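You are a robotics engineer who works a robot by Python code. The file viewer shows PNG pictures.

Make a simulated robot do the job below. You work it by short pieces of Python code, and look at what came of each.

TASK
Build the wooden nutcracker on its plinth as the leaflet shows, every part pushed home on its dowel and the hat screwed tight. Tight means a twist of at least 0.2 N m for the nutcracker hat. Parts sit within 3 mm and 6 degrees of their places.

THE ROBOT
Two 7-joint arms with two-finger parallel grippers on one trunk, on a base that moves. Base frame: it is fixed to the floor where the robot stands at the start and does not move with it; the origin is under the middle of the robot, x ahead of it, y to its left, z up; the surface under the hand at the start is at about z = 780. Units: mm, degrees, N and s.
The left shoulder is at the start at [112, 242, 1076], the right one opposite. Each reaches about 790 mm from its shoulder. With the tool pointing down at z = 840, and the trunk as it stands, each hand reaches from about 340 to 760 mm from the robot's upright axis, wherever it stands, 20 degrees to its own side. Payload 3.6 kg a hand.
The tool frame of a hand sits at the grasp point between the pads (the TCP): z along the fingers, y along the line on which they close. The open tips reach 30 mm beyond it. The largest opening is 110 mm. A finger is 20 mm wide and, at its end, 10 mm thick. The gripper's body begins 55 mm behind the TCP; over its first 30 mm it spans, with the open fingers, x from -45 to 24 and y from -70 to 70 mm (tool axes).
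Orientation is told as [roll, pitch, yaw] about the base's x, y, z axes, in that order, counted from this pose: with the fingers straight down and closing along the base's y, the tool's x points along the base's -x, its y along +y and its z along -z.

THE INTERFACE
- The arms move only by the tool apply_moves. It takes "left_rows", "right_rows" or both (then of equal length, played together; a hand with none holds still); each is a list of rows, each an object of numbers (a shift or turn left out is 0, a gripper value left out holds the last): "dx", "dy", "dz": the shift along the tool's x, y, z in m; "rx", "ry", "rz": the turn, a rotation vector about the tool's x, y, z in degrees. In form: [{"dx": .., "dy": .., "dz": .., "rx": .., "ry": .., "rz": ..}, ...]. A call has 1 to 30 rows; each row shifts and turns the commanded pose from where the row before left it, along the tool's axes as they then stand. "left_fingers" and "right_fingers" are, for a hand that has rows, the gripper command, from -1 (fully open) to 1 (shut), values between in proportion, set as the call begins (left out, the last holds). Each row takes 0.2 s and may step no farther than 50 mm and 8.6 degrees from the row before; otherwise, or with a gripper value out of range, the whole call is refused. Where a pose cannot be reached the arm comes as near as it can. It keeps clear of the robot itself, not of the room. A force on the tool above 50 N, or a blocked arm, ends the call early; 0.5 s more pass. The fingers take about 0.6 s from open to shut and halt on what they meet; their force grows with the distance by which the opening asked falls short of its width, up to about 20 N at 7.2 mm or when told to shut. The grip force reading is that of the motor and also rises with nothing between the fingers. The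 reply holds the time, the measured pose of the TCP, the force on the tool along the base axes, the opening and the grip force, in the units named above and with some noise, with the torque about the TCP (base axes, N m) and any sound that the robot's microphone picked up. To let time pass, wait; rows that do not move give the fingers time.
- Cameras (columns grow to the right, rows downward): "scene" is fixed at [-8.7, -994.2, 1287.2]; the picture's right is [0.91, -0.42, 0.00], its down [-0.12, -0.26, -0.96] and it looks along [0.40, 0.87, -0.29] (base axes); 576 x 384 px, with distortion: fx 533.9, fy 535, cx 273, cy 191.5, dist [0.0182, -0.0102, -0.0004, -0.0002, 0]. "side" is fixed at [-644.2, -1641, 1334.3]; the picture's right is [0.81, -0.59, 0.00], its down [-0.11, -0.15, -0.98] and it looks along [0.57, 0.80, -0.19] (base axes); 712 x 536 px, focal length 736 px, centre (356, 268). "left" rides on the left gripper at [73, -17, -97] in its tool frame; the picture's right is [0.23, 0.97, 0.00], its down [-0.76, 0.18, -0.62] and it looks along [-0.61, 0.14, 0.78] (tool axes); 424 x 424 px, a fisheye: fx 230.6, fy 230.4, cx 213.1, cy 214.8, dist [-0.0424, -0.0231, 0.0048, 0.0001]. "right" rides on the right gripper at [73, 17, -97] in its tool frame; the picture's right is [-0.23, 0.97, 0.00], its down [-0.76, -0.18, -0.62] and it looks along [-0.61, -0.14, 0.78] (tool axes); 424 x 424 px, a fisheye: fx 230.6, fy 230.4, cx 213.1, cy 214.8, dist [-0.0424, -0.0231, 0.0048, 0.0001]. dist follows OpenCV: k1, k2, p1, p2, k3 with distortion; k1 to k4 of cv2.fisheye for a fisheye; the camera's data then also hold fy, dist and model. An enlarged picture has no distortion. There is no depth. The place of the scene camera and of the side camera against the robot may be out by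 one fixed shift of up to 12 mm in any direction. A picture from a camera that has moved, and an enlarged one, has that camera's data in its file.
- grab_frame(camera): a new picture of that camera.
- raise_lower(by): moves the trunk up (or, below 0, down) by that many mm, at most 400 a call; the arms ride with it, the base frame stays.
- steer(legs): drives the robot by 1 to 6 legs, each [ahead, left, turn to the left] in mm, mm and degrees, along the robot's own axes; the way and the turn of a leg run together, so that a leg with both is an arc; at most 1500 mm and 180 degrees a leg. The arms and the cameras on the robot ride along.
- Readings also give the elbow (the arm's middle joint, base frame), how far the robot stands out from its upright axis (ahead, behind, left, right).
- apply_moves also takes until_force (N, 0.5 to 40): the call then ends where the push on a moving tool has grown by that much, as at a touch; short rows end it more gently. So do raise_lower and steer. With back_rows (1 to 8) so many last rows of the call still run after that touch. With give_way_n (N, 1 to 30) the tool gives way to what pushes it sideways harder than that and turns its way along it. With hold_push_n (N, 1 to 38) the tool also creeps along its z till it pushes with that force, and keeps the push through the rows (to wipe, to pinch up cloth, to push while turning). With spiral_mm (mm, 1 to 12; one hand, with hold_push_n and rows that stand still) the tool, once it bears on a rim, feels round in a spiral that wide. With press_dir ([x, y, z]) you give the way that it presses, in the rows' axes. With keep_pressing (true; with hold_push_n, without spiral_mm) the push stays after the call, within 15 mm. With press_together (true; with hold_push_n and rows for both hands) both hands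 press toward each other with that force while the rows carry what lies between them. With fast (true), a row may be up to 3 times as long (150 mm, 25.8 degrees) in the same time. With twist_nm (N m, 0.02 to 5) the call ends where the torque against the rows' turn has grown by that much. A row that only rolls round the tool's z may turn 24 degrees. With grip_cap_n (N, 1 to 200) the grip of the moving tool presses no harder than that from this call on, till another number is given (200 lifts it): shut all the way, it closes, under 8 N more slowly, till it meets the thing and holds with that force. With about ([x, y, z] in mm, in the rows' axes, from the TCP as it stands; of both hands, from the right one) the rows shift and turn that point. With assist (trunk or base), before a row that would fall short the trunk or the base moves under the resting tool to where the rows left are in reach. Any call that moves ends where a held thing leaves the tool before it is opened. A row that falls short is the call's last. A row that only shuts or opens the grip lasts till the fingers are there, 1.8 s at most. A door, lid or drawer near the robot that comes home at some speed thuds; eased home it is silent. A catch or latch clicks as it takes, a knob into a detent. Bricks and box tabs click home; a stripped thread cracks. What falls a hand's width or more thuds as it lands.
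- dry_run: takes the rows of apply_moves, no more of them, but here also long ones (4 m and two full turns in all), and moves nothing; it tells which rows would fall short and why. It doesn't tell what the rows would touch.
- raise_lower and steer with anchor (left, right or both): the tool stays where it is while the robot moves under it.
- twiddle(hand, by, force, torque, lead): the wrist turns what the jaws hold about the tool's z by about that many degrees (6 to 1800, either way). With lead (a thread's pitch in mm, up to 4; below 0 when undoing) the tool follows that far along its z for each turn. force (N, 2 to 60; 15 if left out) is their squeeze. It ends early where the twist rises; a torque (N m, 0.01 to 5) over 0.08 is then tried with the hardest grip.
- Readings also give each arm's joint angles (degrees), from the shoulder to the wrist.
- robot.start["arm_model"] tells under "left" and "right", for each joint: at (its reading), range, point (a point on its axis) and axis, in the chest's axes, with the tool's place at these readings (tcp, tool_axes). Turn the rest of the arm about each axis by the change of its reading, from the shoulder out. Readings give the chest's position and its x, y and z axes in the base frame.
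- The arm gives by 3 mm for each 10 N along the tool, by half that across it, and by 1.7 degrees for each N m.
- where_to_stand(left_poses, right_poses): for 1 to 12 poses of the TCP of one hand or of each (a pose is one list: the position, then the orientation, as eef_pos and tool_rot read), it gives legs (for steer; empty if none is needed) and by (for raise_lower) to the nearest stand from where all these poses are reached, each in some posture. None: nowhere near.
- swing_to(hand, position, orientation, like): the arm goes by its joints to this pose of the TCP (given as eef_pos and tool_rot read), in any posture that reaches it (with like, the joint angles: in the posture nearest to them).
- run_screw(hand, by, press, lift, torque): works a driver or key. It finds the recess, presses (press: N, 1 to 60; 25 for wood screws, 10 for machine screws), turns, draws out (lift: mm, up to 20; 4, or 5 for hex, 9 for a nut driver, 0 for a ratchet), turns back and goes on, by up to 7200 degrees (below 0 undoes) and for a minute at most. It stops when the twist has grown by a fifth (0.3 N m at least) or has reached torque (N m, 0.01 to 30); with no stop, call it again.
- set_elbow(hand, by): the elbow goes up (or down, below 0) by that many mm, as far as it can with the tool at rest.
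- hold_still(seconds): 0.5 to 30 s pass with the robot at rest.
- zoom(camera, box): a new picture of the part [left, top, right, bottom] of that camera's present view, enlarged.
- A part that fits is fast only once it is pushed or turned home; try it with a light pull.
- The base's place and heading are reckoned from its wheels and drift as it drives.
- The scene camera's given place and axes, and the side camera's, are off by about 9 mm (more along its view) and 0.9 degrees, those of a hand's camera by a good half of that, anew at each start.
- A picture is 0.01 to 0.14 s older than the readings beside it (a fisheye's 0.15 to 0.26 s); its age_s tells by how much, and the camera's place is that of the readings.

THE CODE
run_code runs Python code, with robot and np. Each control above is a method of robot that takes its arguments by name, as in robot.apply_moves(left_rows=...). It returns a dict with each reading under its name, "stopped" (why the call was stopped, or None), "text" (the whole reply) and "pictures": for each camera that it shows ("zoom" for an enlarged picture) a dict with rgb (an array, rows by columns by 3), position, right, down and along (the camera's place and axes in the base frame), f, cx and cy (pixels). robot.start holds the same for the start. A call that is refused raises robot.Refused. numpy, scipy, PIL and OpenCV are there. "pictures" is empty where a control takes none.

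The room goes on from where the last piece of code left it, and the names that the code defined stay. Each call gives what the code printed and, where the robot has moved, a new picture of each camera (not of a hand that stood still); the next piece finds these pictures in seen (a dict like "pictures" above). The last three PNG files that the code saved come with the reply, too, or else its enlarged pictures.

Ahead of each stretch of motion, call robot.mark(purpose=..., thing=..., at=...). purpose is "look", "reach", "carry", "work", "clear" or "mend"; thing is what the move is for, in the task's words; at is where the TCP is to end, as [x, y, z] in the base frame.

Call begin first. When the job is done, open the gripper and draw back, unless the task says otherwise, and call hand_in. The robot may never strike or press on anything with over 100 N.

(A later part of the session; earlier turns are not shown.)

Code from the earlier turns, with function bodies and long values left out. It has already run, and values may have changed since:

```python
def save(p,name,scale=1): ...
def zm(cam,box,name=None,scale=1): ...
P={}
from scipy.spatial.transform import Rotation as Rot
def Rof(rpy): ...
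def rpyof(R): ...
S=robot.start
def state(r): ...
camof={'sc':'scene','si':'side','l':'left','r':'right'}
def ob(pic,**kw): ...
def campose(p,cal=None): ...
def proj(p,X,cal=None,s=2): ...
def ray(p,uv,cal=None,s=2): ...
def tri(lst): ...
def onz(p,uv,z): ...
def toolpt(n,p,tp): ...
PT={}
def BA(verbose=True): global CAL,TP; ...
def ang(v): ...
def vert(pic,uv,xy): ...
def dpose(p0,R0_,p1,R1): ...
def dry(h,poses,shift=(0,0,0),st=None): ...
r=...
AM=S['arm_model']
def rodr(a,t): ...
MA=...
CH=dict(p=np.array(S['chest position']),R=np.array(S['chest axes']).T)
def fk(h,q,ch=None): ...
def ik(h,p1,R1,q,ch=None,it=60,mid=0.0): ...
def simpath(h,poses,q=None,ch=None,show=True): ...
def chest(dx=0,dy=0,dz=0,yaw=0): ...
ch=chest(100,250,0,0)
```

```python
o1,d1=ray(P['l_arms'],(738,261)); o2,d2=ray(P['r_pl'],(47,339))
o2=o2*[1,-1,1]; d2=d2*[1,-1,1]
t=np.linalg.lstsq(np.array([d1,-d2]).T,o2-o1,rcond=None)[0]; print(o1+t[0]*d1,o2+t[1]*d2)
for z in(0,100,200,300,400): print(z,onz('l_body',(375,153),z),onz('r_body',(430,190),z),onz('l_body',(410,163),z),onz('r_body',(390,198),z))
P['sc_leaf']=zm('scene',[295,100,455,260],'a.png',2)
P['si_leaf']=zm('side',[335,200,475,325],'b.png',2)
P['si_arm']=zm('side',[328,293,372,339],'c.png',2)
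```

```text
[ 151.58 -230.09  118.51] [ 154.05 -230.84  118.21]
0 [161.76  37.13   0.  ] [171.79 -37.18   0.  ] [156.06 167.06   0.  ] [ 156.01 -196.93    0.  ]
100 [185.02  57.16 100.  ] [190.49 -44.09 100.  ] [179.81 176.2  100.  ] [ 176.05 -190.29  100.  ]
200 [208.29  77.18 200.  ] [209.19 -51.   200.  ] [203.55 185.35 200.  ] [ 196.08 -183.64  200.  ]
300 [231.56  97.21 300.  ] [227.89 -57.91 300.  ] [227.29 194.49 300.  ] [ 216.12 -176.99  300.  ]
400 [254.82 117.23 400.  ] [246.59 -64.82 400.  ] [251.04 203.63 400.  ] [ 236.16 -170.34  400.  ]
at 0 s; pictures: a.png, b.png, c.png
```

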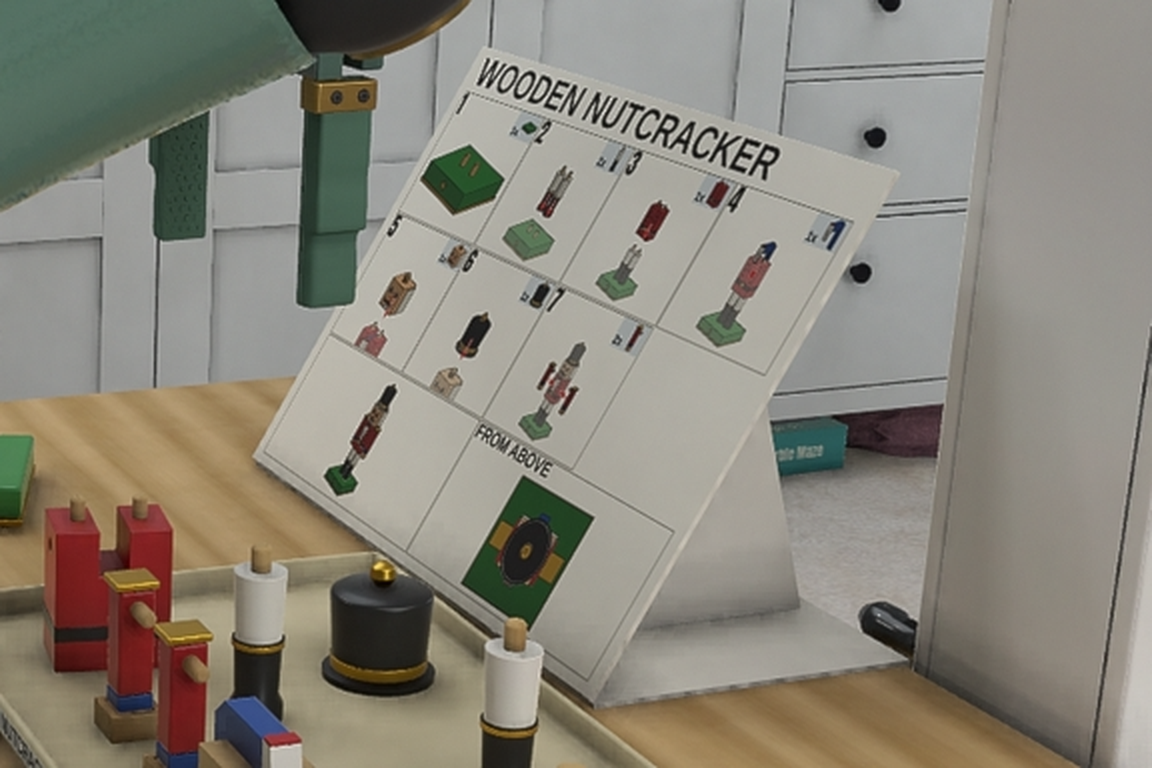

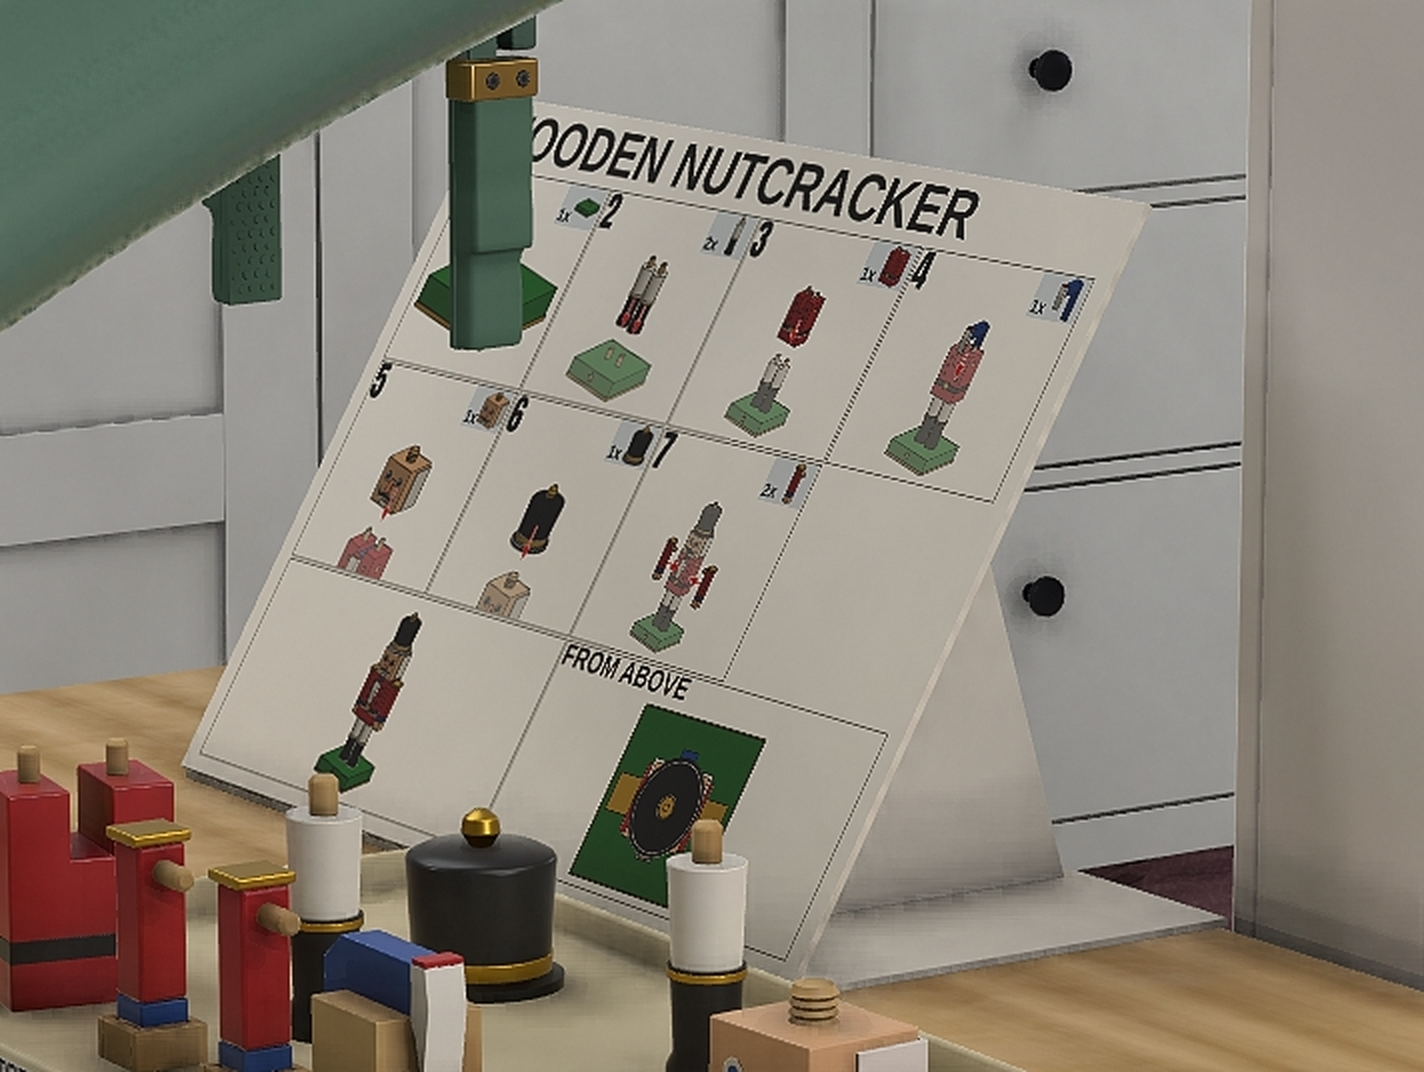

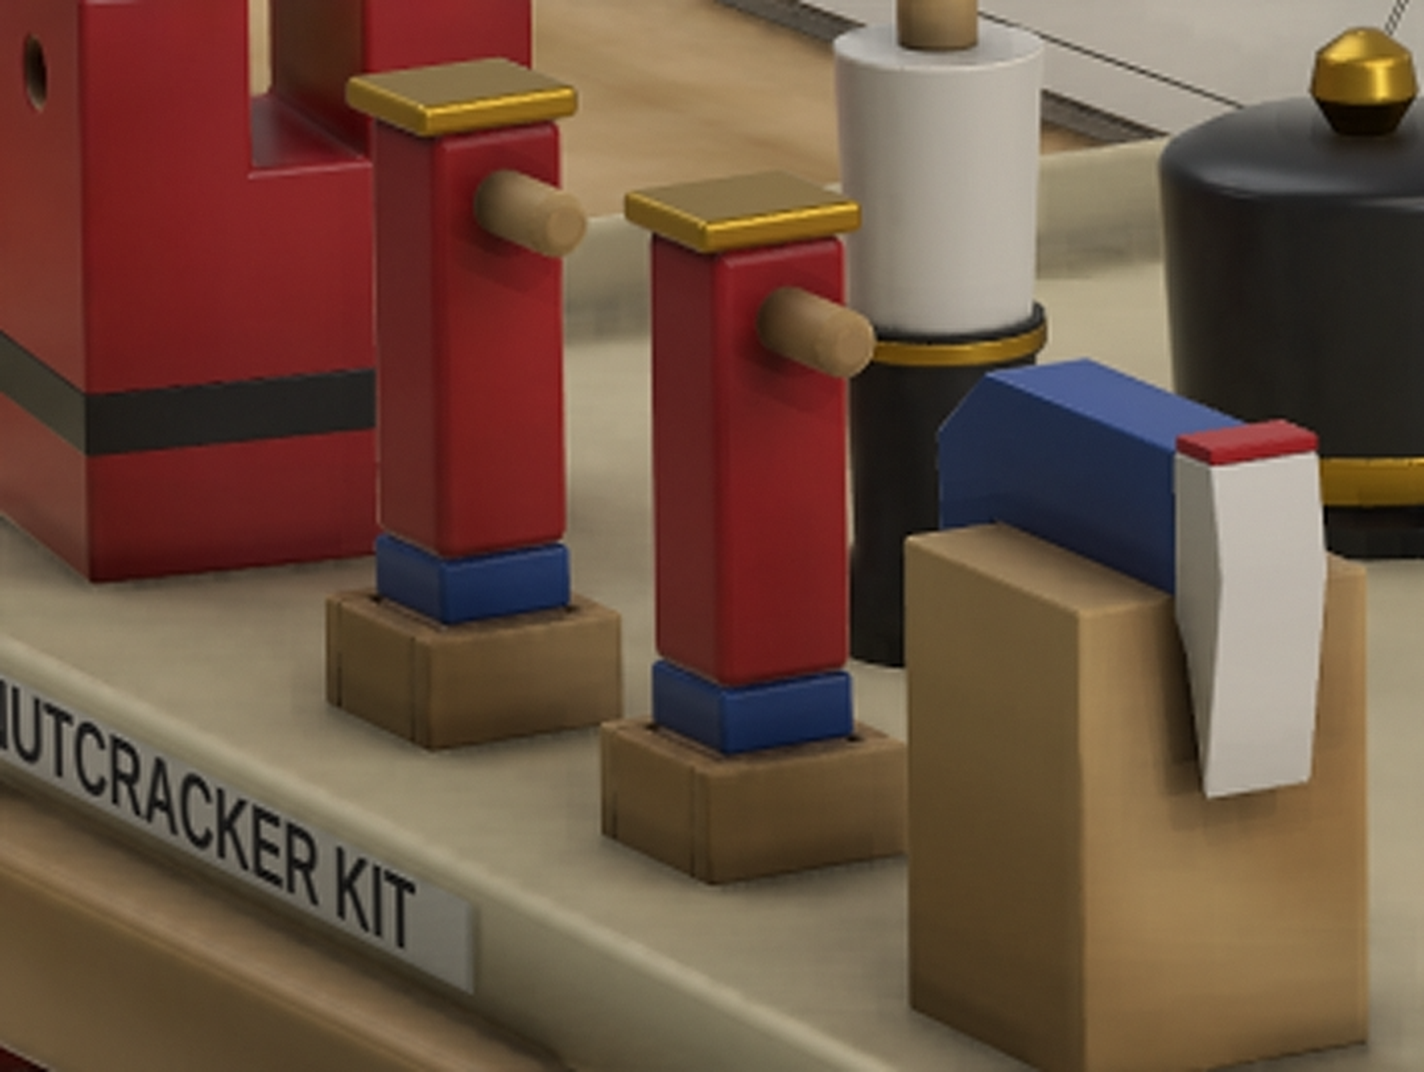

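```python
print('leaflet',tri([('sc_leaf',(900,172)),('si_leaf',(1152,206))]),onz('sc_leaf',(255,457),788),onz('sc_leaf',(596,703),788))
def Rtilt(dirdeg,th,cam_up=True):
    a=np.radians(dirdeg);t=np.radians(th)
    z=np.array([np.cos(a)*np.sin(t),np.sin(a)*np.sin(t),-np.cos(t)]); x=np.array([np.cos(a)*np.cos(t),np.sin(a)*np.cos(t),np.sin(t)])
    if not cam_up: x=-x
    return np.array([x,np.cross(z,x),z]).T
def tl(tip,dirdeg,th,up=True):
    R=Rtilt(dirdeg,th,up); return (np.array(tip,float)-30*R[:,2],R)
def margin(h,q):
    lo,hi=MA[h]['rg'].T; return min((q-lo).min(),(hi-q).min())
def best(h,pose,ch,q0):
    R1=Rof(pose[1]) if np.ndim(pose[1])==1 else pose[1]
    q,ep,er,pts=ik(h,np.array(pose[0],float),R1,q0,ch,it=60,mid=0.3)
    return (-(ep+3*er) if ep+3*er>1 else min(margin(h,q),q[3]-20)),q
qL=np.array([120,45,-110,110,125,-100,40.]); qR=np.array([120,30,-110,100,-110,90,-100.])
LP=[([617,-103,850],[0,0,-60]),([594,-184,840],[0,0,-1]),([479,-120,870],[0,0,-6]),([644,51,840],[0,0,-30]),([556,420,870],[0,0,-118]),([550,407,1030],[0,0,-28]),([550,407,1065],[0,0,-28]),tl([496,37,830],265,35),tl([568,441,925],242,35)]
RP=[tl([489,-32,830],265,35),tl([532,373,925],62,35),tl([541,390,930],62,70)]
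import time
t0=time.time()
for b in[(120,0,0,0),(120,0,80,0),(120,60,80,0),(120,60,80,-10),(120,120,80,-15),(120,120,80,0),(120,200,80,-25),(120,200,80,-15)]:
    ch=chest(*b)
    print(b,[int(best('left',p,ch,qL)[0]) for p in LP],[int(best('right',p,ch,qR)[0]) for p in RP])
print(time.time()-t0)
```

```text
Traceback (most recent call last):
  File "code20", line 2, in <module>
    print('leaflet',tri([('sc_leaf',(900,172)),('si_leaf',(1152,206))]),onz('sc_leaf',(255,457),788),onz('sc_leaf',(596,703),788))
                    ~~~^^^^^^^^^^^^^^^^^^^^^^^^^^^^^^^^^^^^^^^^^^^^^^^^
  File "code15", line 62, in tri
    o,d=ray(P[p] if isinstance(p,str) else p,uv); M=np.eye(3)-np.outer(d,d); A+=M;b+=M@o
        ~~~^^^^^^^^^^^^^^^^^^^^^^^^^^^^^^^^^^^^^
  File "code15", line 58, in ray
    o,Rc=campose(p,cal); d=Rc@np.array([(uv[0]/s-p['cx'])/p['f'],(uv[1]/s-p['cy'])/p['f'],1]); return o,d/np.linalg.norm(d)
         ~~~~~~~^^^^^^^
  File "code15", line 50, in campose
    c=(cal or CAL)[p['cam']]
                   ~^^^^^^^
KeyError: 'cam'
at 0 s; pictures: none, as the robot has not moved
```

```python
for k,p in P.items():
    p['cam']=camof[k.split('_')[0]]; p['st']=state(S); p['ep']=0
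print('leaflet',tri([('sc_leaf',(900,172)),('si_leaf',(1152,206))]),onz('sc_leaf',(255,457),788),onz('sc_leaf',(596,703),788))
def Rtilt(dirdeg,th,cam_up=True):
    a=np.radians(dirdeg);t=np.radians(th)
    z=np.array([np.cos(a)*np.sin(t),np.sin(a)*np.sin(t),-np.cos(t)]); x=np.array([np.cos(a)*np.cos(t),np.sin(a)*np.cos(t),np.sin(t)])
    if not cam_up: x=-x
    return np.array([x,np.cross(z,x),z]).T
def tl(tip,dirdeg,th,up=True):
    R=Rtilt(dirdeg,th,up); return (np.array(tip,float)-30*R[:,2],R)
def margin(h,q):
    lo,hi=MA[h]['rg'].T; return min((q-lo).min(),(hi-q).min())
def best(h,pose,ch,q0):
    R1=Rof(pose[1]) if np.ndim(pose[1])==1 else pose[1]
    q,ep,er,pts=ik(h,np.array(pose[0],float),R1,q0,ch,it=60,mid=0.3)
    return (-(ep+3*er) if ep+3*er>1 else min(margin(h,q),q[3]-20)),q
qL=np.array([120,45,-110,110,125,-100,40.]); qR=np.array([120,30,-110,100,-110,90,-100.])
LP=[([617,-103,850],[0,0,-60]),([594,-184,840],[0,0,-1]),([479,-120,870],[0,0,-6]),([644,51,840],[0,0,-30]),([556,420,870],[0,0,-118]),([550,407,1030],[0,0,-28]),([550,407,1065],[0,0,-28]),tl([496,37,830],265,35),tl([568,441,925],242,35)]
RP=[tl([489,-32,830],265,35),tl([532,373,925],62,35),tl([541,390,930],62,70)]
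import time
t0=time.time()
for b in[(120,0,0,0),(120,0,80,0),(120,60,80,0),(120,60,80,-10),(120,120,80,-15),(120,120,80,0),(120,200,80,-25),(120,200,80,-15)]:
    ch=chest(*b)
    print(b,[int(best('left',p,ch,qL)[0]) for p in LP],[int(best('right',p,ch,qR)[0]) for p in RP])
print(time.time()-t0)
```

```text
leaflet [ 881.38  -24.54 1042.84] [755.77 391.23 788.  ] [721.72 -28.05 788.  ]
(120, 0, 0, 0) [15, -3, 10, 37, 28, 7, 0, 0, -36] [-226, -185, -42]
(120, 0, 80, 0) [13, -32, 9, 35, 31, 25, 18, -14, 0] [-172, -198, -63]
(120, 60, 80, 0) [0, -203, 0, 28, 25, 21, 18, 0, 1] [-129, -29, -234]
(120, 60, 80, -10) [17, 0, 10, 33, 19, 15, 8, -43, 5] [-198, -197, -141]
(120, 120, 80, -15) [13, -79, 6, 33, 11, 7, 4, -54, 9] [-193, -118, -104]
(120, 120, 80, 0) [-101, -309, -128, 17, 21, 18, 19, 0, 5] [-39, 9, -175]
(120, 200, 80, -25) [13, -74, 6, 32, 2, -4, 0, -24, 13] [-97, -61, -9]
(120, 200, 80, -15) [-71, -217, -83, 26, 8, 5, 7, 0, 15] [-68, 7, -75]
1.6253399848937988
at 0 s; pictures: none, as the robot has not moved
```

```python
rng=np.random.default_rng(0)
def multi(h,pose,ch,n=14):
    out=[]
    sg=1 if h=='left' else -1
    for i in range(n):
        q0=np.array([rng.uniform(40,150),rng.uniform(0,90),rng.uniform(-120,-20),rng.uniform(60,130),rng.uniform(-150,150),rng.uniform(-130,130),rng.uniform(-150,150)])
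        m,q=best(h,pose,ch,q0); out.append((m,q))
    out.sort(key=lambda a:-a[0]); res=[]
    for m,q in out:
        if m<-1: continue
        if not any(np.sign(q[5])==np.sign(r[1][5]) for r in res): res.append((m,q))
    return res
for b in[(120,0,60,0),(120,100,60,0),(120,250,60,0)]:
    ch=chest(*b); print(b)
    for nm,h,a in[('Lpick','left',([496,37,830],265,35)),('Lplace','left',([568,441,925],242,35)),('Rpick','right',([489,-32,830],265,35)),('Rplace','right',([532,373,925],62,35)),('Rsteady','right',([541,390,930],62,70))]:
        for up in(True,False):
            print(' ',nm,up,[(int(m),np.round(q).astype(int).tolist()) for m,q in multi(h,tl(*a,up),ch)])
```

```text
(120, 0, 60, 0)
  Lpick True [(15, [89, 45, -100, 129, -120, 54, -26]), (1, [122, 31, -137, 129, 78, -19, -171])]
  Lpick False [(15, [115, 36, -130, 129, 82, -28, 6]), (15, [81, 46, -91, 129, -123, 61, 150])]
  Lplace True [(14, [104, 75, -95, 78, -100, 124, -157])]
  Lplace False [(42, [112, 75, -105, 78, -97, 121, 23])]
  Rpick True [(17, [96, -5, -105, 95, 146, -142, 75]), (16, [101, -7, -109, 95, -134, 133, 150])]
  Rpick False [(17, [96, -5, -105, 95, 146, -142, -106]), (17, [97, -6, -106, 95, -144, 141, -36])]
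  Rplace True []
  Rplace False []
  Rsteady True []
  Rsteady False []
(120, 100, 60, 0)
  Lpick True [(23, [83, 26, -93, 120, -130, 63, -17]), (17, [113, 17, -123, 120, 76, -29, -154])]
  Lpick False [(23, [50, 18, -58, 120, 87, -102, 14]), (17, [59, 22, -68, 120, -147, 90, 141])]
  Lplace True [(39, [103, 73, -93, 95, -91, 109, -133]), (7, [112, -16, 104, 95, -48, -144, 41])]
  Lplace False [(48, [86, 73, -71, 95, -99, 115, 47]), (3, [56, 63, -30, 95, 160, -138, -36])]
  Rpick True [(29, [109, 8, -118, 114, 134, -119, 60]), (18, [98, 12, -108, 114, -145, 138, 147])]
  Rpick False [(29, [108, 8, -117, 114, -127, 120, -21]), (21, [97, 13, -106, 114, 142, -143, -105])]
  Rplace True [(6, [97, -17, -90, 89, -146, 80, 25]), (5, [88, -17, -83, 89, 77, -89, -112])]
  Rplace False [(6, [99, -17, -91, 89, 81, -78, 71]), (6, [100, -17, -92, 89, -142, 76, -152])]
  Rsteady True [(16, [71, -7, -88, 101, 21, -60, -107])]
  Rsteady False [(16, [76, -7, -92, 101, 20, -60, 79]), (0, [122, -23, -126, 101, 164, 57, -64])]
(120, 250, 60, 0)
  Lpick True [(21, [78, -2, -88, 96, -136, 71, -18]), (15, [101, -6, -110, 96, 88, -42, -156])]
  Lpick False [(21, [79, -2, -89, 96, 83, -70, 21]), (16, [68, -3, -78, 96, -148, 83, 151])]
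  Lplace True [(36, [84, 58, -69, 108, -98, 102, -102]), (19, [74, 56, -56, 108, 145, -110, 147])]
  Lplace False [(36, [102, 60, -92, 108, -85, 90, 78]), (19, [75, 56, -57, 108, 145, -109, -34])]
  Rpick True [(14, [114, 36, -128, 130, -139, 117, 151]), (14, [95, 43, -107, 130, 131, -146, 64])]
  Rpick False [(14, [117, 33, -131, 130, -135, 112, -26]), (14, [95, 43, -107, 130, 131, -146, -116])]
  Rplace True [(23, [123, 6, -111, 120, -133, 54, 54]), (23, [122, 6, -110, 120, 75, -55, -97])]
  Rplace False [(23, [113, 9, -102, 120, -138, 65, -136]), (23, [73, 6, -70, 120, 81, -110, 71])]
  Rsteady True [(16, [113, 8, -126, 127, 4, -63, -47]), (12, [111, 10, -123, 127, 151, 62, 95])]
  Rsteady False [(16, [109, 11, -121, 127, 5, -62, 125]), (13, [112, 9, -124, 127, 151, 63, -84])]
at 0 s; pictures: none, as the robot has not moved
```

```python
print('wall end',onz('l_body',(705,123),0),'drawers',onz('l_body',(680,432),0),onz('l_body',(745,373),0),'wardrobe',onz('l_body',(640,430),0),onz('l_body',(570,482),0),'table corner',onz('l_body',(580,332),780))
for b in[(120,260,0,0),(120,290,0,0)]:
    ch=chest(*b); print(b)
    o=simpath('right',[([561,28,960],[0,0,0]),([561,28,850],[0,0,0]),([561,28,950],[0,0,0]),([556,420,900],[0,0,-28]),([617,-103,850],[0,0,-10]),([543,394,900],[0,0,35]),([526,126,850],[0,0,-106]),([550,407,980],[0,0,-28]),([479,-120,870],[0,0,-6]),([550,407,1000],[0,0,-118]),([594,-184,840],[0,0,-1]),([550,407,1030],[0,0,-28]),([644,51,840],[0,0,-28]),([550,407,1065],[0,0,20]),([550,407,1065],[0,0,-160]),([550,407,1120],[0,0,-90]),tl([489,-32,900],265,45,False),tl([489,-32,830],265,45,False),tl([500,50,930],320,45,False),tl([510,200,930],20,45,False),tl([532,373,925],62,45,False)],ch=ch)
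    o=simpath('left',[([560,600,1050],[0,0,-90]),tl([496,100,950],265,45,False),tl([496,37,830],265,45,False),tl([496,100,950],265,45,False),tl([568,480,925],242,45,False),tl([568,441,925],242,45,False)],ch=ch)
```

```text
wall end [-157.05 1159.84    0.  ] drawers [1011.99 2533.62    0.  ] [ 515.14 2433.44    0.  ] wardrobe [1064.01 2196.49    0.  ] [1795.15 2115.22    0.  ] table corner [471.77 600.38 780.  ]
(120, 260, 0, 0)
r [561.  28. 960.] [0. 0. 0.] q [ 130   56 -104  123 -109  107 -148] elb [ 417 -223 1153] err 0/0
r [561.  28. 850.] [0. 0. 0.] q [ 115   55 -110  125 -119   93 -139] elb [ 431 -223 1103] err 0/0
r [561.  28. 950.] [0. 0. 0.] q [ 128   56 -105  124 -110  105 -147] elb [ 418 -224 1149] err 0/0
r [556. 420. 900.] [  0.   0. -28.] q [ 112  -16  -95   73 -113  102  -95] elb [ 522  133 1111] err 0/0
r [ 617. -103.  850.] [  0.   0. -10.] q [ 120   66 -116  107 -115   92 -158] elb [ 380 -257 1103] err 0/0
r [543. 394. 900.] [ 0.  0. 35.] q [ 117  -11  -99   83 -106   96 -151] elb [ 527  108 1134] err 0/0
r [526. 126. 850.] [   0.    0. -106.] q [ 101   40  -93  128 -130  106  -19] elb [ 489 -161 1055] err 0/0
r [550. 407. 980.] [  0.   0. -28.] q [ 122  -14  -91   75 -108  109  -98] elb [ 516  120 1162] err 0/0
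r [ 479. -120.  870.] [ 0.  0. -6.] q [ 124   93 -113  135 -127  107 -165] elb [ 248 -295 1070] err 0/0
r [ 550.  407. 1000.] [   0.    0. -118.] q [ 122  -14  -87   74 -112  114  -11] elb [ 515  121 1165] err 0/0
r [ 594. -184.  840.] [ 0.  0. -1.] q [ 144   71 -147  106 -108   80 -172] elb [ 339 -271 1131] err 15/15
r [ 550.  407. 1030.] [  0.   0. -28.] q [ 134  -14  -95   71  -93  106 -102] elb [ 492  123 1216] err 0/0
r [644.  51. 840.] [  0.   0. -28.] q [ 118   42 -116  104 -109   84 -117] elb [ 480 -169 1121] err 0/0
r [ 550.  407. 1065.] [ 0.  0. 20.] q [ 138  -15  -95   67  -90  110 -155] elb [ 479  127 1236] err 0/0
r [ 550.  407. 1065.] [   0.    0. -160.] q [ 134  -15  -89   67 -100  116   24] elb [ 490  126 1219] err 0/0
r [ 550.  407. 1120.] [  0.   0. -90.] q [142 -17 -91  58 -95 122 -55] elb [ 464  137 1251] err 0/0
r [490.85 -10.87 921.21] [  0. -45. -95.] q [ 138   30 -130  134 -122  126  -39] elb [ 479 -119 1213] err 0/0
r [490.85 -10.87 851.21] [  0. -45. -95.] q [ 123   30 -130  131 -133  125  -33] elb [ 506 -117 1148] err 0/0
r [483.75  63.64 951.21] [  0. -45. -40.] q [ 170   -3 -136  144 -102   71  -42] elb [ 382   57 1349] err 42/42
r [490.07 192.74 951.21] [ -0. -45.  20.] q [ 156    9 -122  144 -136   66  -72] elb [ 440   -5 1310] err 59/63
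r [522.04 354.27 946.21] [  0. -45.  62.] q [ 136   10 -114  129 -142   43 -106] elb [ 506  -10 1226] err 0/42
l [ 560.  600. 1050.] [  0.   0. -90.] q [ 145   68 -106  113  159 -130    3] elb [ 347  780 1162] err 0/0
l [497.85 121.13 971.21] [  0. -45. -95.] q [115  13 -94 115 103 -46  22] elb [ 539  542 1130] err 0/0
l [497.85  58.13 851.21] [  0. -45. -95.] q [ 101    0 -103  102   84  -39   24] elb [ 543  473 1048] err 0/0
l [497.85 121.13 971.21] [  0. -45. -95.] q [116  13 -94 115 103 -46  22] elb [ 538  542 1132] err 0/0
l [577.96 498.73 946.21] [   0.  -45. -118.] q [  91   63  -71  102  164 -108  -44] elb [ 396  767 1046] err 0/0
l [577.96 459.73 946.21] [   0.  -45. -118.] q [  90   59  -70  104  160 -103  -40] elb [ 415  754 1038] err 0/0
(120, 290, 0, 0)
r [561.  28. 960.] [0. 0. 0.] q [ 133   60 -108  123 -109  107 -154] elb [ 395 -209 1151] err 0/0
r [561.  28. 850.] [0. 0. 0.] q [ 118   60 -113  125 -118   92 -144] elb [ 409 -209 1106] err 0/0
r [561.  28. 950.] [0. 0. 0.] q [ 132   60 -109  124 -109  105 -152] elb [ 395 -209 1150] err 0/0
r [556. 420. 900.] [  0.   0. -28.] q [ 114  -10  -97   81 -110  100  -92] elb [ 531  133 1120] err 0/0
r [ 617. -103.  850.] [  0.   0. -10.] q [ 125   68 -121  104 -113   91 -163] elb [ 367 -233 1108] err 0/0
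r [543. 394. 900.] [ 0.  0. 35.] q [ 120   -6 -102   90 -102   91 -149] elb [ 531  111 1149] err 0/0
r [526. 126. 850.] [   0.    0. -106.] q [ 108   46 -101  130 -124   98  -19] elb [ 471 -155 1084] err 0/0
r [550. 407. 980.] [  0.   0. -28.] q [ 125   -8  -94   83 -102  104  -95] elb [ 520  119 1178] err 0/0
r [ 479. -120.  870.] [ 0.  0. -6.] q [ 110   96  -98  132 -126  107 -172] elb [ 229 -265 1072] err 0/0
r [ 550.  407. 1000.] [   0.    0. -118.] q [ 115   -9  -79   82 -126  125  -14] elb [ 531  124 1133] err 0/0
r [ 594. -184.  840.] [ 0.  0. -1.] q [ 144   73 -147  105 -111   80 -172] elb [ 331 -245 1124] err 35/35
r [ 550.  407. 1030.] [  0.   0. -28.] q [ 134   -8  -96   79  -92  104 -100] elb [ 499  122 1223] err 0/9
r [644.  51. 840.] [  0.   0. -28.] q [ 120   45 -119  104 -108   83 -121] elb [ 465 -156 1124] err 0/0
r [ 550.  407. 1065.] [ 0.  0. 20.] q [ 139   -9  -96   75  -89  108 -153] elb [ 485  125 1244] err 0/0
r [ 550.  407. 1065.] [   0.    0. -160.] q [135  -9 -91  75 -96 113  27] elb [ 495  124 1229] err 0/0
r [ 550.  407. 1120.] [  0.   0. -90.] q [142 -10 -92  67 -93 119 -52] elb [ 472  133 1259] err 0/0
r [490.85 -10.87 921.21] [  0. -45. -95.] q [ 140   36 -133  136 -126  126  -43] elb [ 462 -117 1212] err 0/0
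r [490.85 -10.87 851.21] [  0. -45. -95.] q [ 124   36 -132  133 -139  128  -38] elb [ 489 -119 1145] err 0/0
r [483.75  63.64 951.21] [  0. -45. -40.] q [ 170    0 -141  144 -105   70  -45] elb [ 385   65 1349] err 60/60
r [490.07 192.74 951.21] [ -0. -45.  20.] q [ 158   15 -127  144 -134   61  -78] elb [ 433   -9 1310] err 79/84
r [522.04 354.27 946.21] [  0. -45.  62.] q [ 131   18 -111  133 -142   49 -115] elb [ 512  -23 1198] err 0/63
l [ 560.  600. 1050.] [  0.   0. -90.] q [ 143   64 -104  115  159 -127    6] elb [ 363  800 1170] err 0/0
l [497.85 121.13 971.21] [  0. -45. -95.] q [113   7 -92 110 102 -49  24] elb [ 543  542 1118] err 0/0
l [497.85  58.13 851.21] [  0. -45. -95.] q [  98   -5 -100   95   85  -43   22] elb [ 538  476 1033] err 0/0
l [497.85 121.13 971.21] [  0. -45. -95.] q [112   7 -91 110 102 -50  24] elb [ 543  542 1114] err 0/0
l [577.96 498.73 946.21] [   0.  -45. -118.] q [  94   60  -76  104  161 -102  -44] elb [ 410  789 1051] err 0/0
l [577.96 459.73 946.21] [   0.  -45. -118.] q [ 93  56 -74 105 157 -98 -40] elb [ 430  773 1043] err 0/0
at 0 s; pictures: none, as the robot has not moved
```

```python
def rowsfor(h,poses,shift,st=None):
    s=(st or state(S))[h]; p,R=s['p'],s['R']; rows=[]
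    for q,o in poses:
        R1=Rof(o) if np.ndim(o)==1 else o; q=np.array(q,float)-shift
        rows.append({k:float(v) for k,v in dpose(p,R,q,R1).items()}); p,R=q,R1
    return rows
C0=np.array([549.8,407.4]); uS=np.array([np.cos(np.radians(62.4)),np.sin(np.radians(62.4))])
wait=(np.r_[C0+250*uS,1010],Rtilt(242.4,45,False))
seqA=[([561,28,862],[0,0,0]),([561,28,960],[0,0,0]),([543,394,885],[0,0,-28]),([617,-103,862],[0,0,-70]),([556,420,885],[0,0,-118]),([526,126,850],[0,0,-106]),([550,407,980],[0,0,-28]),([479,-120,865],[0,0,-6]),([550,407,1000],[0,0,-118])]
seqB=[([594,-184,900],[0,0,-90]),([594,-184,835],[0,0,-181.5]),([550,407,1040],[0,0,-207.7]),([644,51,840],[0,0,-90]),([550,407,1075],[0,0,20]),([550,407,1045],[0,0,-100]),([550,407,1045],[0,0,-220]),([550,407,1110],[0,0,-200])]
for sh in[(120,265,0)]:
  for seq in(seqA,seqB):
    r=robot.dry_run(right_rows=rowsfor('right',seq,sh),left_rows=rowsfor('left',[wait]*len(seq),sh)); print(sh,r['text'])
z=robot.grab_frame(camera='right'); print(z['text'])
```

```text
(120, 265, 0) left hand would fall short: row 1, 2, 3, 4, 5, 6, 7, 8, 9 (row 1: joint 5 at its end (1 is at the shoulder); short by 43.0 mm and 45.0 degrees; another posture of the arm reaches the last pose; with assist the robot looks for a place from which the rows are in reach)
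(120, 265, 0) left hand would fall short: row 1, 2, 3, 4, 5, 6, 7, 8 (row 1: joint 5 at its end (1 is at the shoulder); short by 43.0 mm and 45.0 degrees; another posture of the arm reaches the last pose; with assist the robot looks for a place from which the rows are in reach)
taken
at 0 s; pictures: scene, side
```

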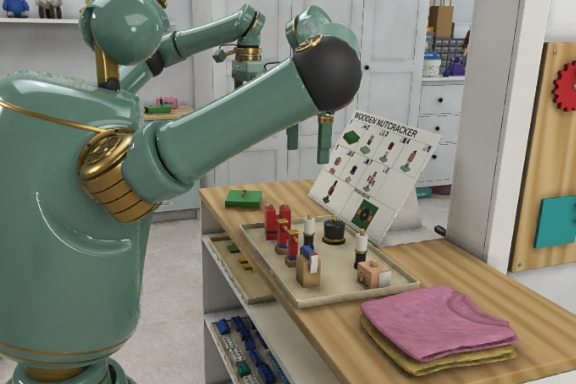

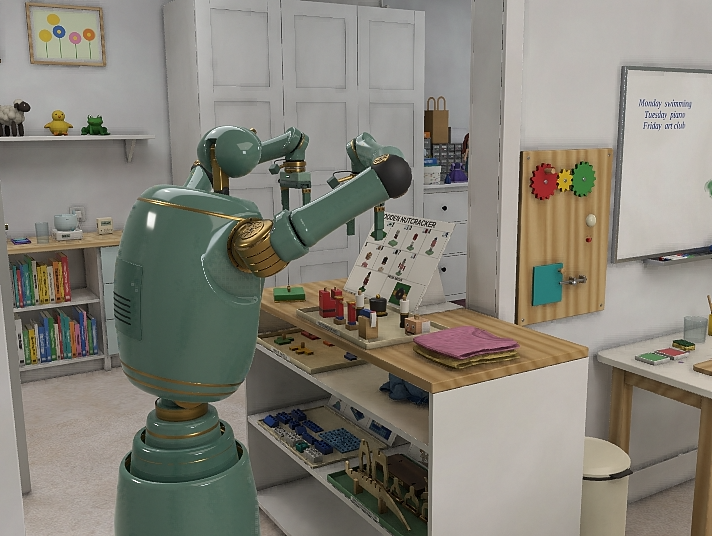

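```python
sh=(120,265,0)
for th,d,z in[(20,220,1020),(25,200,1000),(30,200,1000),(35,180,980),(10,230,1050)]:
    w=(np.r_[C0+d*uS,z],Rtilt(242.4,th,False))
    print(th,d,z,robot.dry_run(left_rows=rowsfor('left',[w],sh))['text'][:150])
w=(np.r_[C0+220*uS,1020],Rtilt(242.4,20,False))
park=([520,-200,1000],[0,0,-60])
for th in(35,45,55):
    seq=[w,tl([420,450,1000],255,th,False),tl([496,100,950],265,th,False),tl([496,37,830],265,th,False),tl([496,100,950],265,th,False),tl([440,430,950],255,th,False),tl([560,490,925],242,th,False),tl([568,441,925],242,th,False)]
    print('L',th,robot.dry_run(left_rows=rowsfor('left',seq,sh),right_rows=rowsfor('right',[park]*len(seq),sh))['text'][:250])
    seq=[park,tl([489,-32,900],265,th,False),tl([489,-32,830],265,th,False),tl([489,-32,880],265,th,False),tl([580,60,900],320,th,False),tl([590,230,920],20,th,False),tl([520,350,925],62,th,False),tl([532,373,925],62,th,False)]
    print('R',th,robot.dry_run(right_rows=rowsfor('right',seq,sh),left_rows=rowsfor('left',[w]*len(seq),sh))['text'][:250])
```

```text
20 220 1020 every row is in reach
25 200 1000 left hand would fall short: row 1 (row 1: joint 5 at its end (1 is at the shoulder); short by 2.0 mm and 3.0 degrees; another posture of the arm reach
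30 200 1000 left hand would fall short: row 1 (row 1: joint 5 at its end (1 is at the shoulder); short by 13.0 mm and 17.0 degrees; another posture of the arm rea
35 180 980 left hand would fall short: row 1 (row 1: joint 5 at its end (1 is at the shoulder); short by 12.0 mm and 14.0 degrees; another posture of the arm rea
10 230 1050 every row is in reach
L 35 left hand would fall short: row 2 (row 2: joint 5 at its end (1 is at the shoulder); short by 255.0 mm and 19.0 degrees; another posture of the arm reaches the last pose; with assist the robot looks for a place from which the rows are in reach)
R 35 every row is in reach
L 45 left hand would fall short: row 1, 2 (row 1: joint 5 at its end (1 is at the shoulder); short by 2.0 mm and 3.0 degrees; another posture of the arm reaches the last pose; with assist the robot looks for a place from which the rows are in reach)
R 45 every row is in reach
L 55 left hand would fall short: row 1, 2, 3, 7 (row 1: joint 5 at its end (1 is at the shoulder); short by 2.0 mm and 3.0 degrees; another posture of the arm reaches the last pose; with assist the robot looks for a place from which the rows are in reach)
R 55 right hand would fall short: row 6, 7, 8 (row 6: joint 4 at its end (1 is at the shoulder); short by 89.0 mm and 37.0 degrees; another posture of the arm reaches the last pose; with assist the robot looks for a place from which the rows are in reach)
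at 0 s; pictures: scene, side
```

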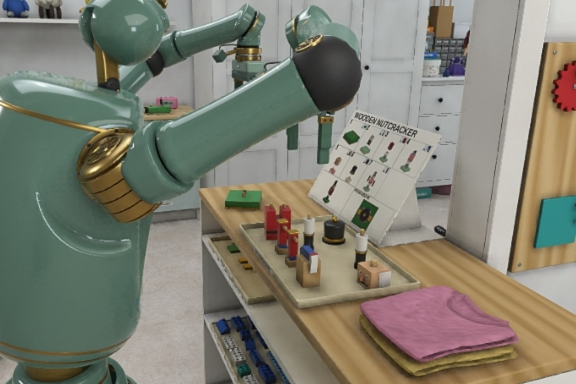

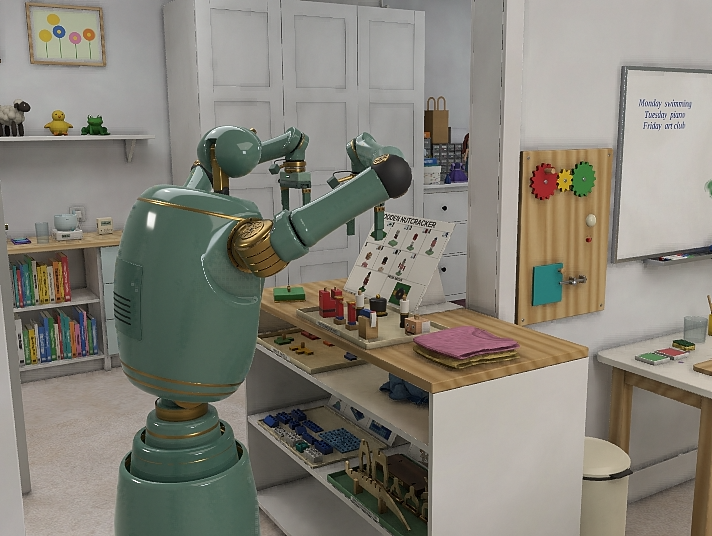

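```python
robot.mark(purpose='reach',thing='leg',at=[580,132,1083])
r=robot.steer(legs=[[120,265,0]])
print(r['text'])
LAST=r
```

```text
time: 2.6
left_eef_pos: [630.4, 551.1, 1099.3]
left_tool_rot: [-0.1, 0.1, 0.1]
left_ft_force: [0.8, -0.4, -0.1]
left_ft_torque: [-0.01, -0.03, 0.02]
left_grip_width: 110.4
left_finger_force: 0.0
left_joint angles: [139.3, 50.3, -98.6, 93.1, 163.8, -135.5, 95.3]
left_elbow: [416.6, 725.2, 1195.6]
right_eef_pos: [579.5, 127.0, 1083.4]
right_tool_rot: [0.0, 0.1, -0.2]
right_ft_force: [0.1, 0.5, -0.5]
right_ft_torque: [-0.03, -0.01, 0.0]
right_grip_width: 110.0
right_finger_force: 0.0
right_joint angles: [139.3, 34.2, -95.9, 104.4, -99.2, 118.5, -149.6]
right_elbow: [457.8, -133.1, 1228.4]
trunk travel left (down, up): [-194.0, 569.0]
robot x, y, heading: [119.5, 259.1, -0.1]
stands out: [565.0, 312.0, 534.0, 456.0]
chest position: [212.5, 259.8, 1079.8]
chest axes: [[0.9657, -0.0013, -0.2595], [0.0012, 1.0, -0.0004], [0.2595, 0.0001, 0.9657]]
at 3 s; pictures: scene, right, left, side
```

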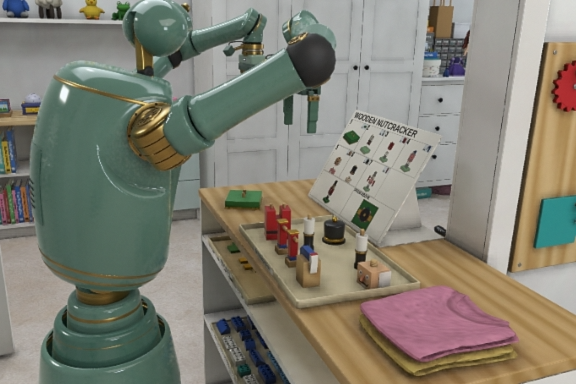

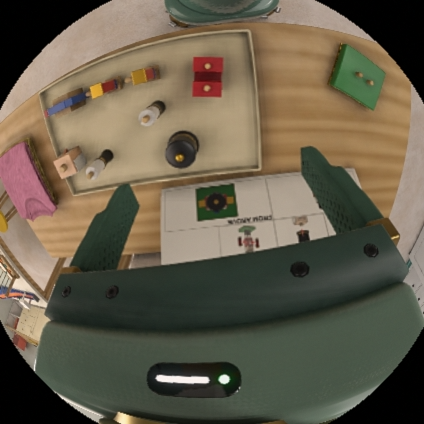

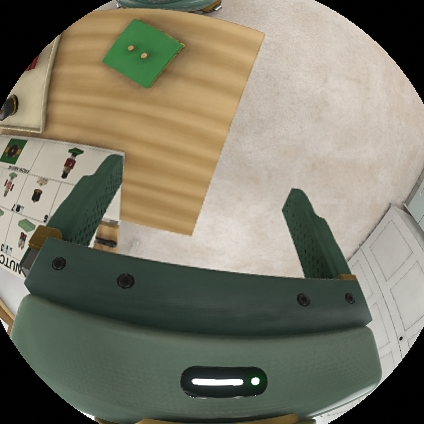

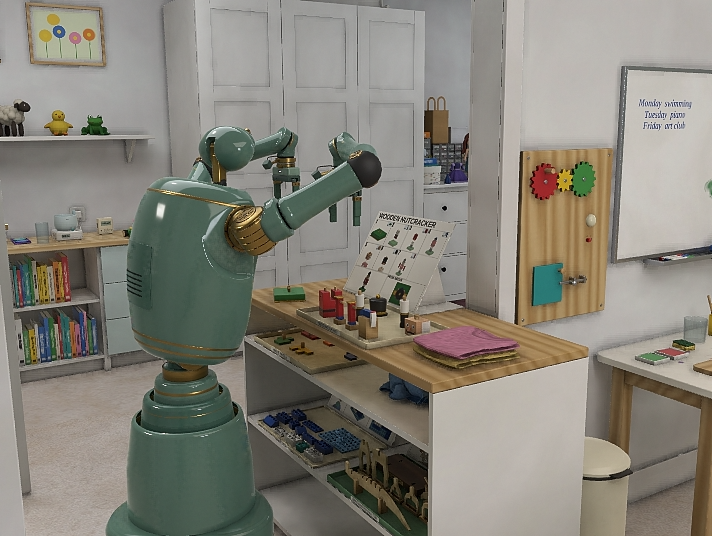

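```python
def rawproj(p,X):
    o,Rc=campose(p); q=(np.asarray(X,float)-o)@Rc
    if p.get('model')=='fisheye':
        rr=np.hypot(q[0],q[1]); th=np.arctan2(rr,q[2]); k=p['dist']; td=th*(1+k[0]*th**2+k[1]*th**4+k[2]*th**6+k[3]*th**8)
        return np.array([p['f']*td*q[0]/rr+p['cx'],p['fy']*td*q[1]/rr+p['cy']]),np.linalg.norm(q)
    return np.array([p['f']*q[0]/q[2]+p['cx'],p['f']*q[1]/q[2]+p['cy']]),np.linalg.norm(q)
def grab(cam):
    p=robot.grab_frame(camera=cam)['pictures'][cam]; p['cam']=cam; return p
EP=1
def zat(key,cam,X,size,fname=None,sc=2):
    g=grab(cam); uv,dist=rawproj(g,X); hw=size/2*g['f']/dist; H,W=g['rgb'].shape[:2]
    hh=hw*H/W
    box=[max(0,uv[0]-hw),max(0,uv[1]-hh),min(W,uv[0]+hw),min(H,uv[1]+hh)]
    p=robot.zoom(camera=cam,box=[int(round(b)) for b in box])['pictures']['zoom']
    p['cam']=cam; p['st']=state(LAST); p['ep']=EP; P[key]=p
    if fname: save(p,fname,sc)
    return p
for i in range(3):
    g=grab('right'); print(g['position'],g['right']*1000,g['along']*1000)
zat('r1_pl','right',[550,407,810],110,'a.png'); zat('l1_pl','left',[550,407,810],150,'b.png'); zat('r1_t','right',[540,80,860],170,'c.png')
for k,ns in[('r1_pl',['dA','dB','gNL','gNR']),('l1_pl',['dA','dB','gNL','gNR','gFR']),('r1_t',['T1','T2','L1','t1NL','t2FR'])]:
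    print(k,{n:np.round(proj(P[k],PT[n])).tolist() for n in ns if n in PT})
```

```text
[ 504.8  144.5 1180.3] [229.3 973.3   0.7] [ 605.8 -142.2 -782.8]
[ 504.8  144.5 1180.3] [229.3 973.3   0.7] [ 605.8 -142.2 -782.8]
[ 504.8  144.5 1180.3] [229.3 973.3   0.7] [ 605.8 -142.2 -782.8]
r1_pl {'dA': [195.0, 669.0], 'dB': [244.0, 689.0], 'gNL': [158.0, 504.0], 'gNR': [21.0, 768.0]}
l1_pl {'dA': [696.0, 482.0], 'dB': [740.0, 524.0], 'gNL': [686.0, 334.0], 'gNR': [630.0, 517.0]}
r1_t {'T1': [628.0, 391.0], 'T2': [627.0, 528.0], 'L1': [358.0, 678.0], 't1NL': [559.0, 323.0], 't2FR': [692.0, 578.0]}
at 3 s; pictures: a.png, b.png, c.png
```

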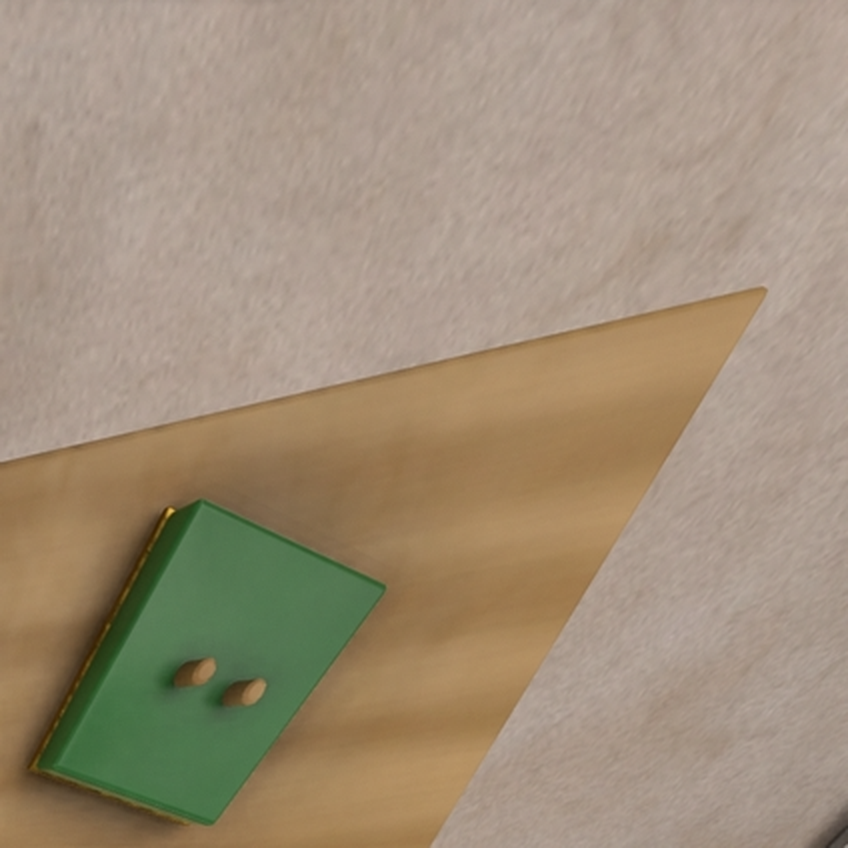

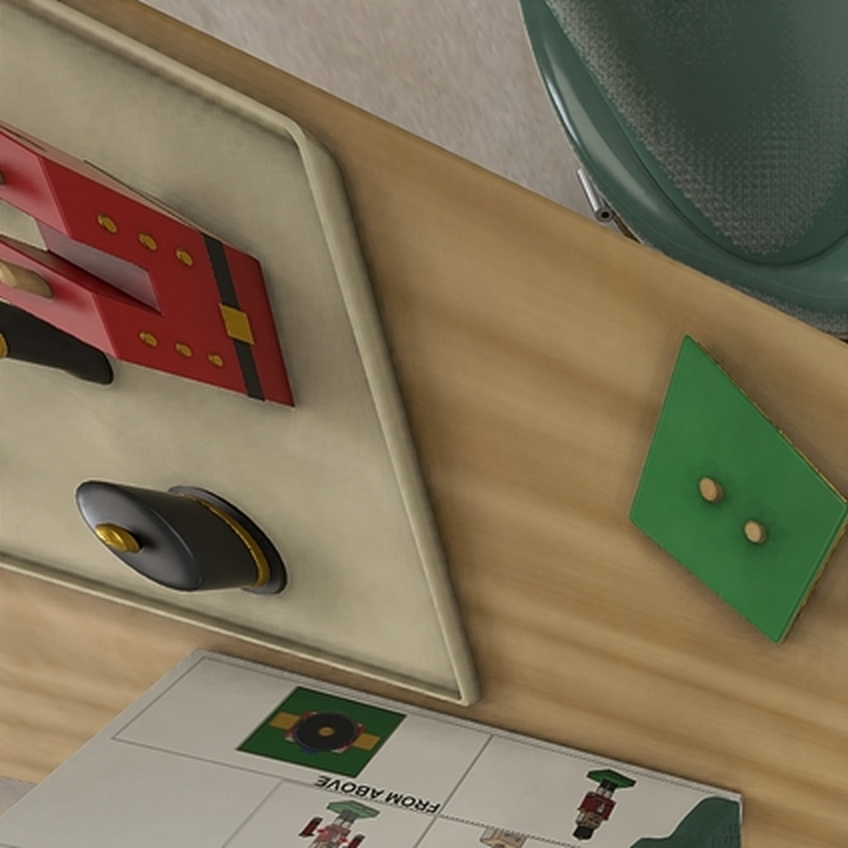

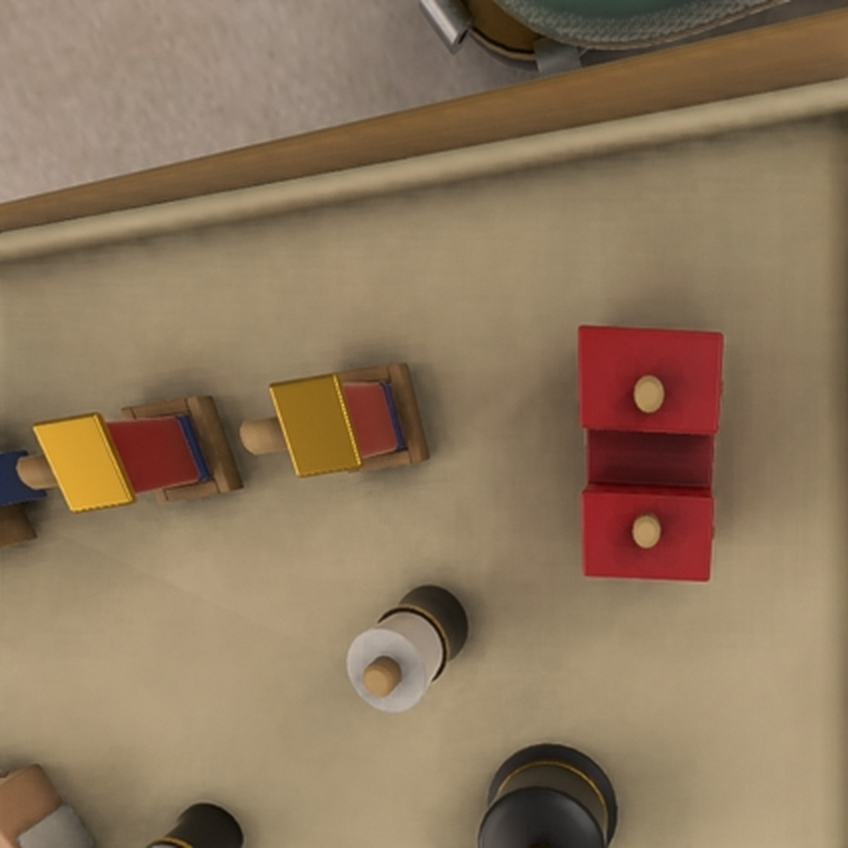

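```python
MOUNT={'right':(np.array([73.4,17.2,-97.3]),np.array([[-0.228,0.9736,0],[-0.7623,-0.1785,-0.6222],[-0.6058,-0.1419,0.7829]]).T),
       'left':(np.array([73.4,-17.2,-97.3]),np.array([[0.228,0.9736,0],[-0.7623,0.1785,-0.6222],[-0.6058,0.1419,0.7829]]).T)}
def orth(M):
    U,_,Vt=np.linalg.svd(M); return U@Vt
def tool_from(p,h):
    R=orth(np.array([p['right'],p['down'],p['along']]).T)@orth(MOUNT[h][1]).T
    return p['position']-R@MOUNT[h][0],R
def now():
    st={}
    for h in('left','right'):
        p,R=tool_from(grab(h),h); st[h]=dict(p=p,R=R,w=float(LAST[h+'_grip_width']))
    return st
st0={h:dict(zip('pR',tool_from(S['pictures'][h],h)),w=110.2) for h in('left','right')}
ST=now()
for k,p in P.items(): p['st']=st0 if p['ep']==0 else ST
for h in ST: print(h,st0[h]['p'],ST[h]['p'],rpyof(ST[h]['R']))
def zat(key,cam,X,size,fname=None,sc=2):
    g=grab(cam); o,Rc=campose(g); X=np.array(X,float)
    uv,dist=rawproj(g,X); hw=size/2*g['f']/dist; H,W=g['rgb'].shape[:2]
    if cam in('left','right'):
        c=((X-o)@Rc)[2]/dist; hw*=c**0.5
    hh=hw*H/W
    box=[max(0,uv[0]-hw),max(0,uv[1]-hh),min(W,uv[0]+hw),min(H,uv[1]+hh)]
    p=robot.zoom(camera=cam,box=[int(round(b)) for b in box])['pictures']['zoom']
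    p['cam']=cam; p['st']=ST; p['ep']=EP; P[key]=p
    if fname: save(p,fname,sc)
    return p
zat('l1_pl2','left',[550,412,815],70,'a.png'); zat('r1_pl2','right',[550,412,815],60,'b.png'); zat('sc1_rf','scene',ST['right']['p']+[0,0,20],220,'c.png')
```

```text
left [ 512.56  290.67 1098.95] [ 630.75  551.58 1099.15] [ 0.06 -0.03 -0.01]
right [ 460.  -133.2 1083.3] [ 578.2   127.27 1083.01] [ 0.04 -0.02 -0.08]
at 3 s; pictures: a.png, b.png, c.png
```

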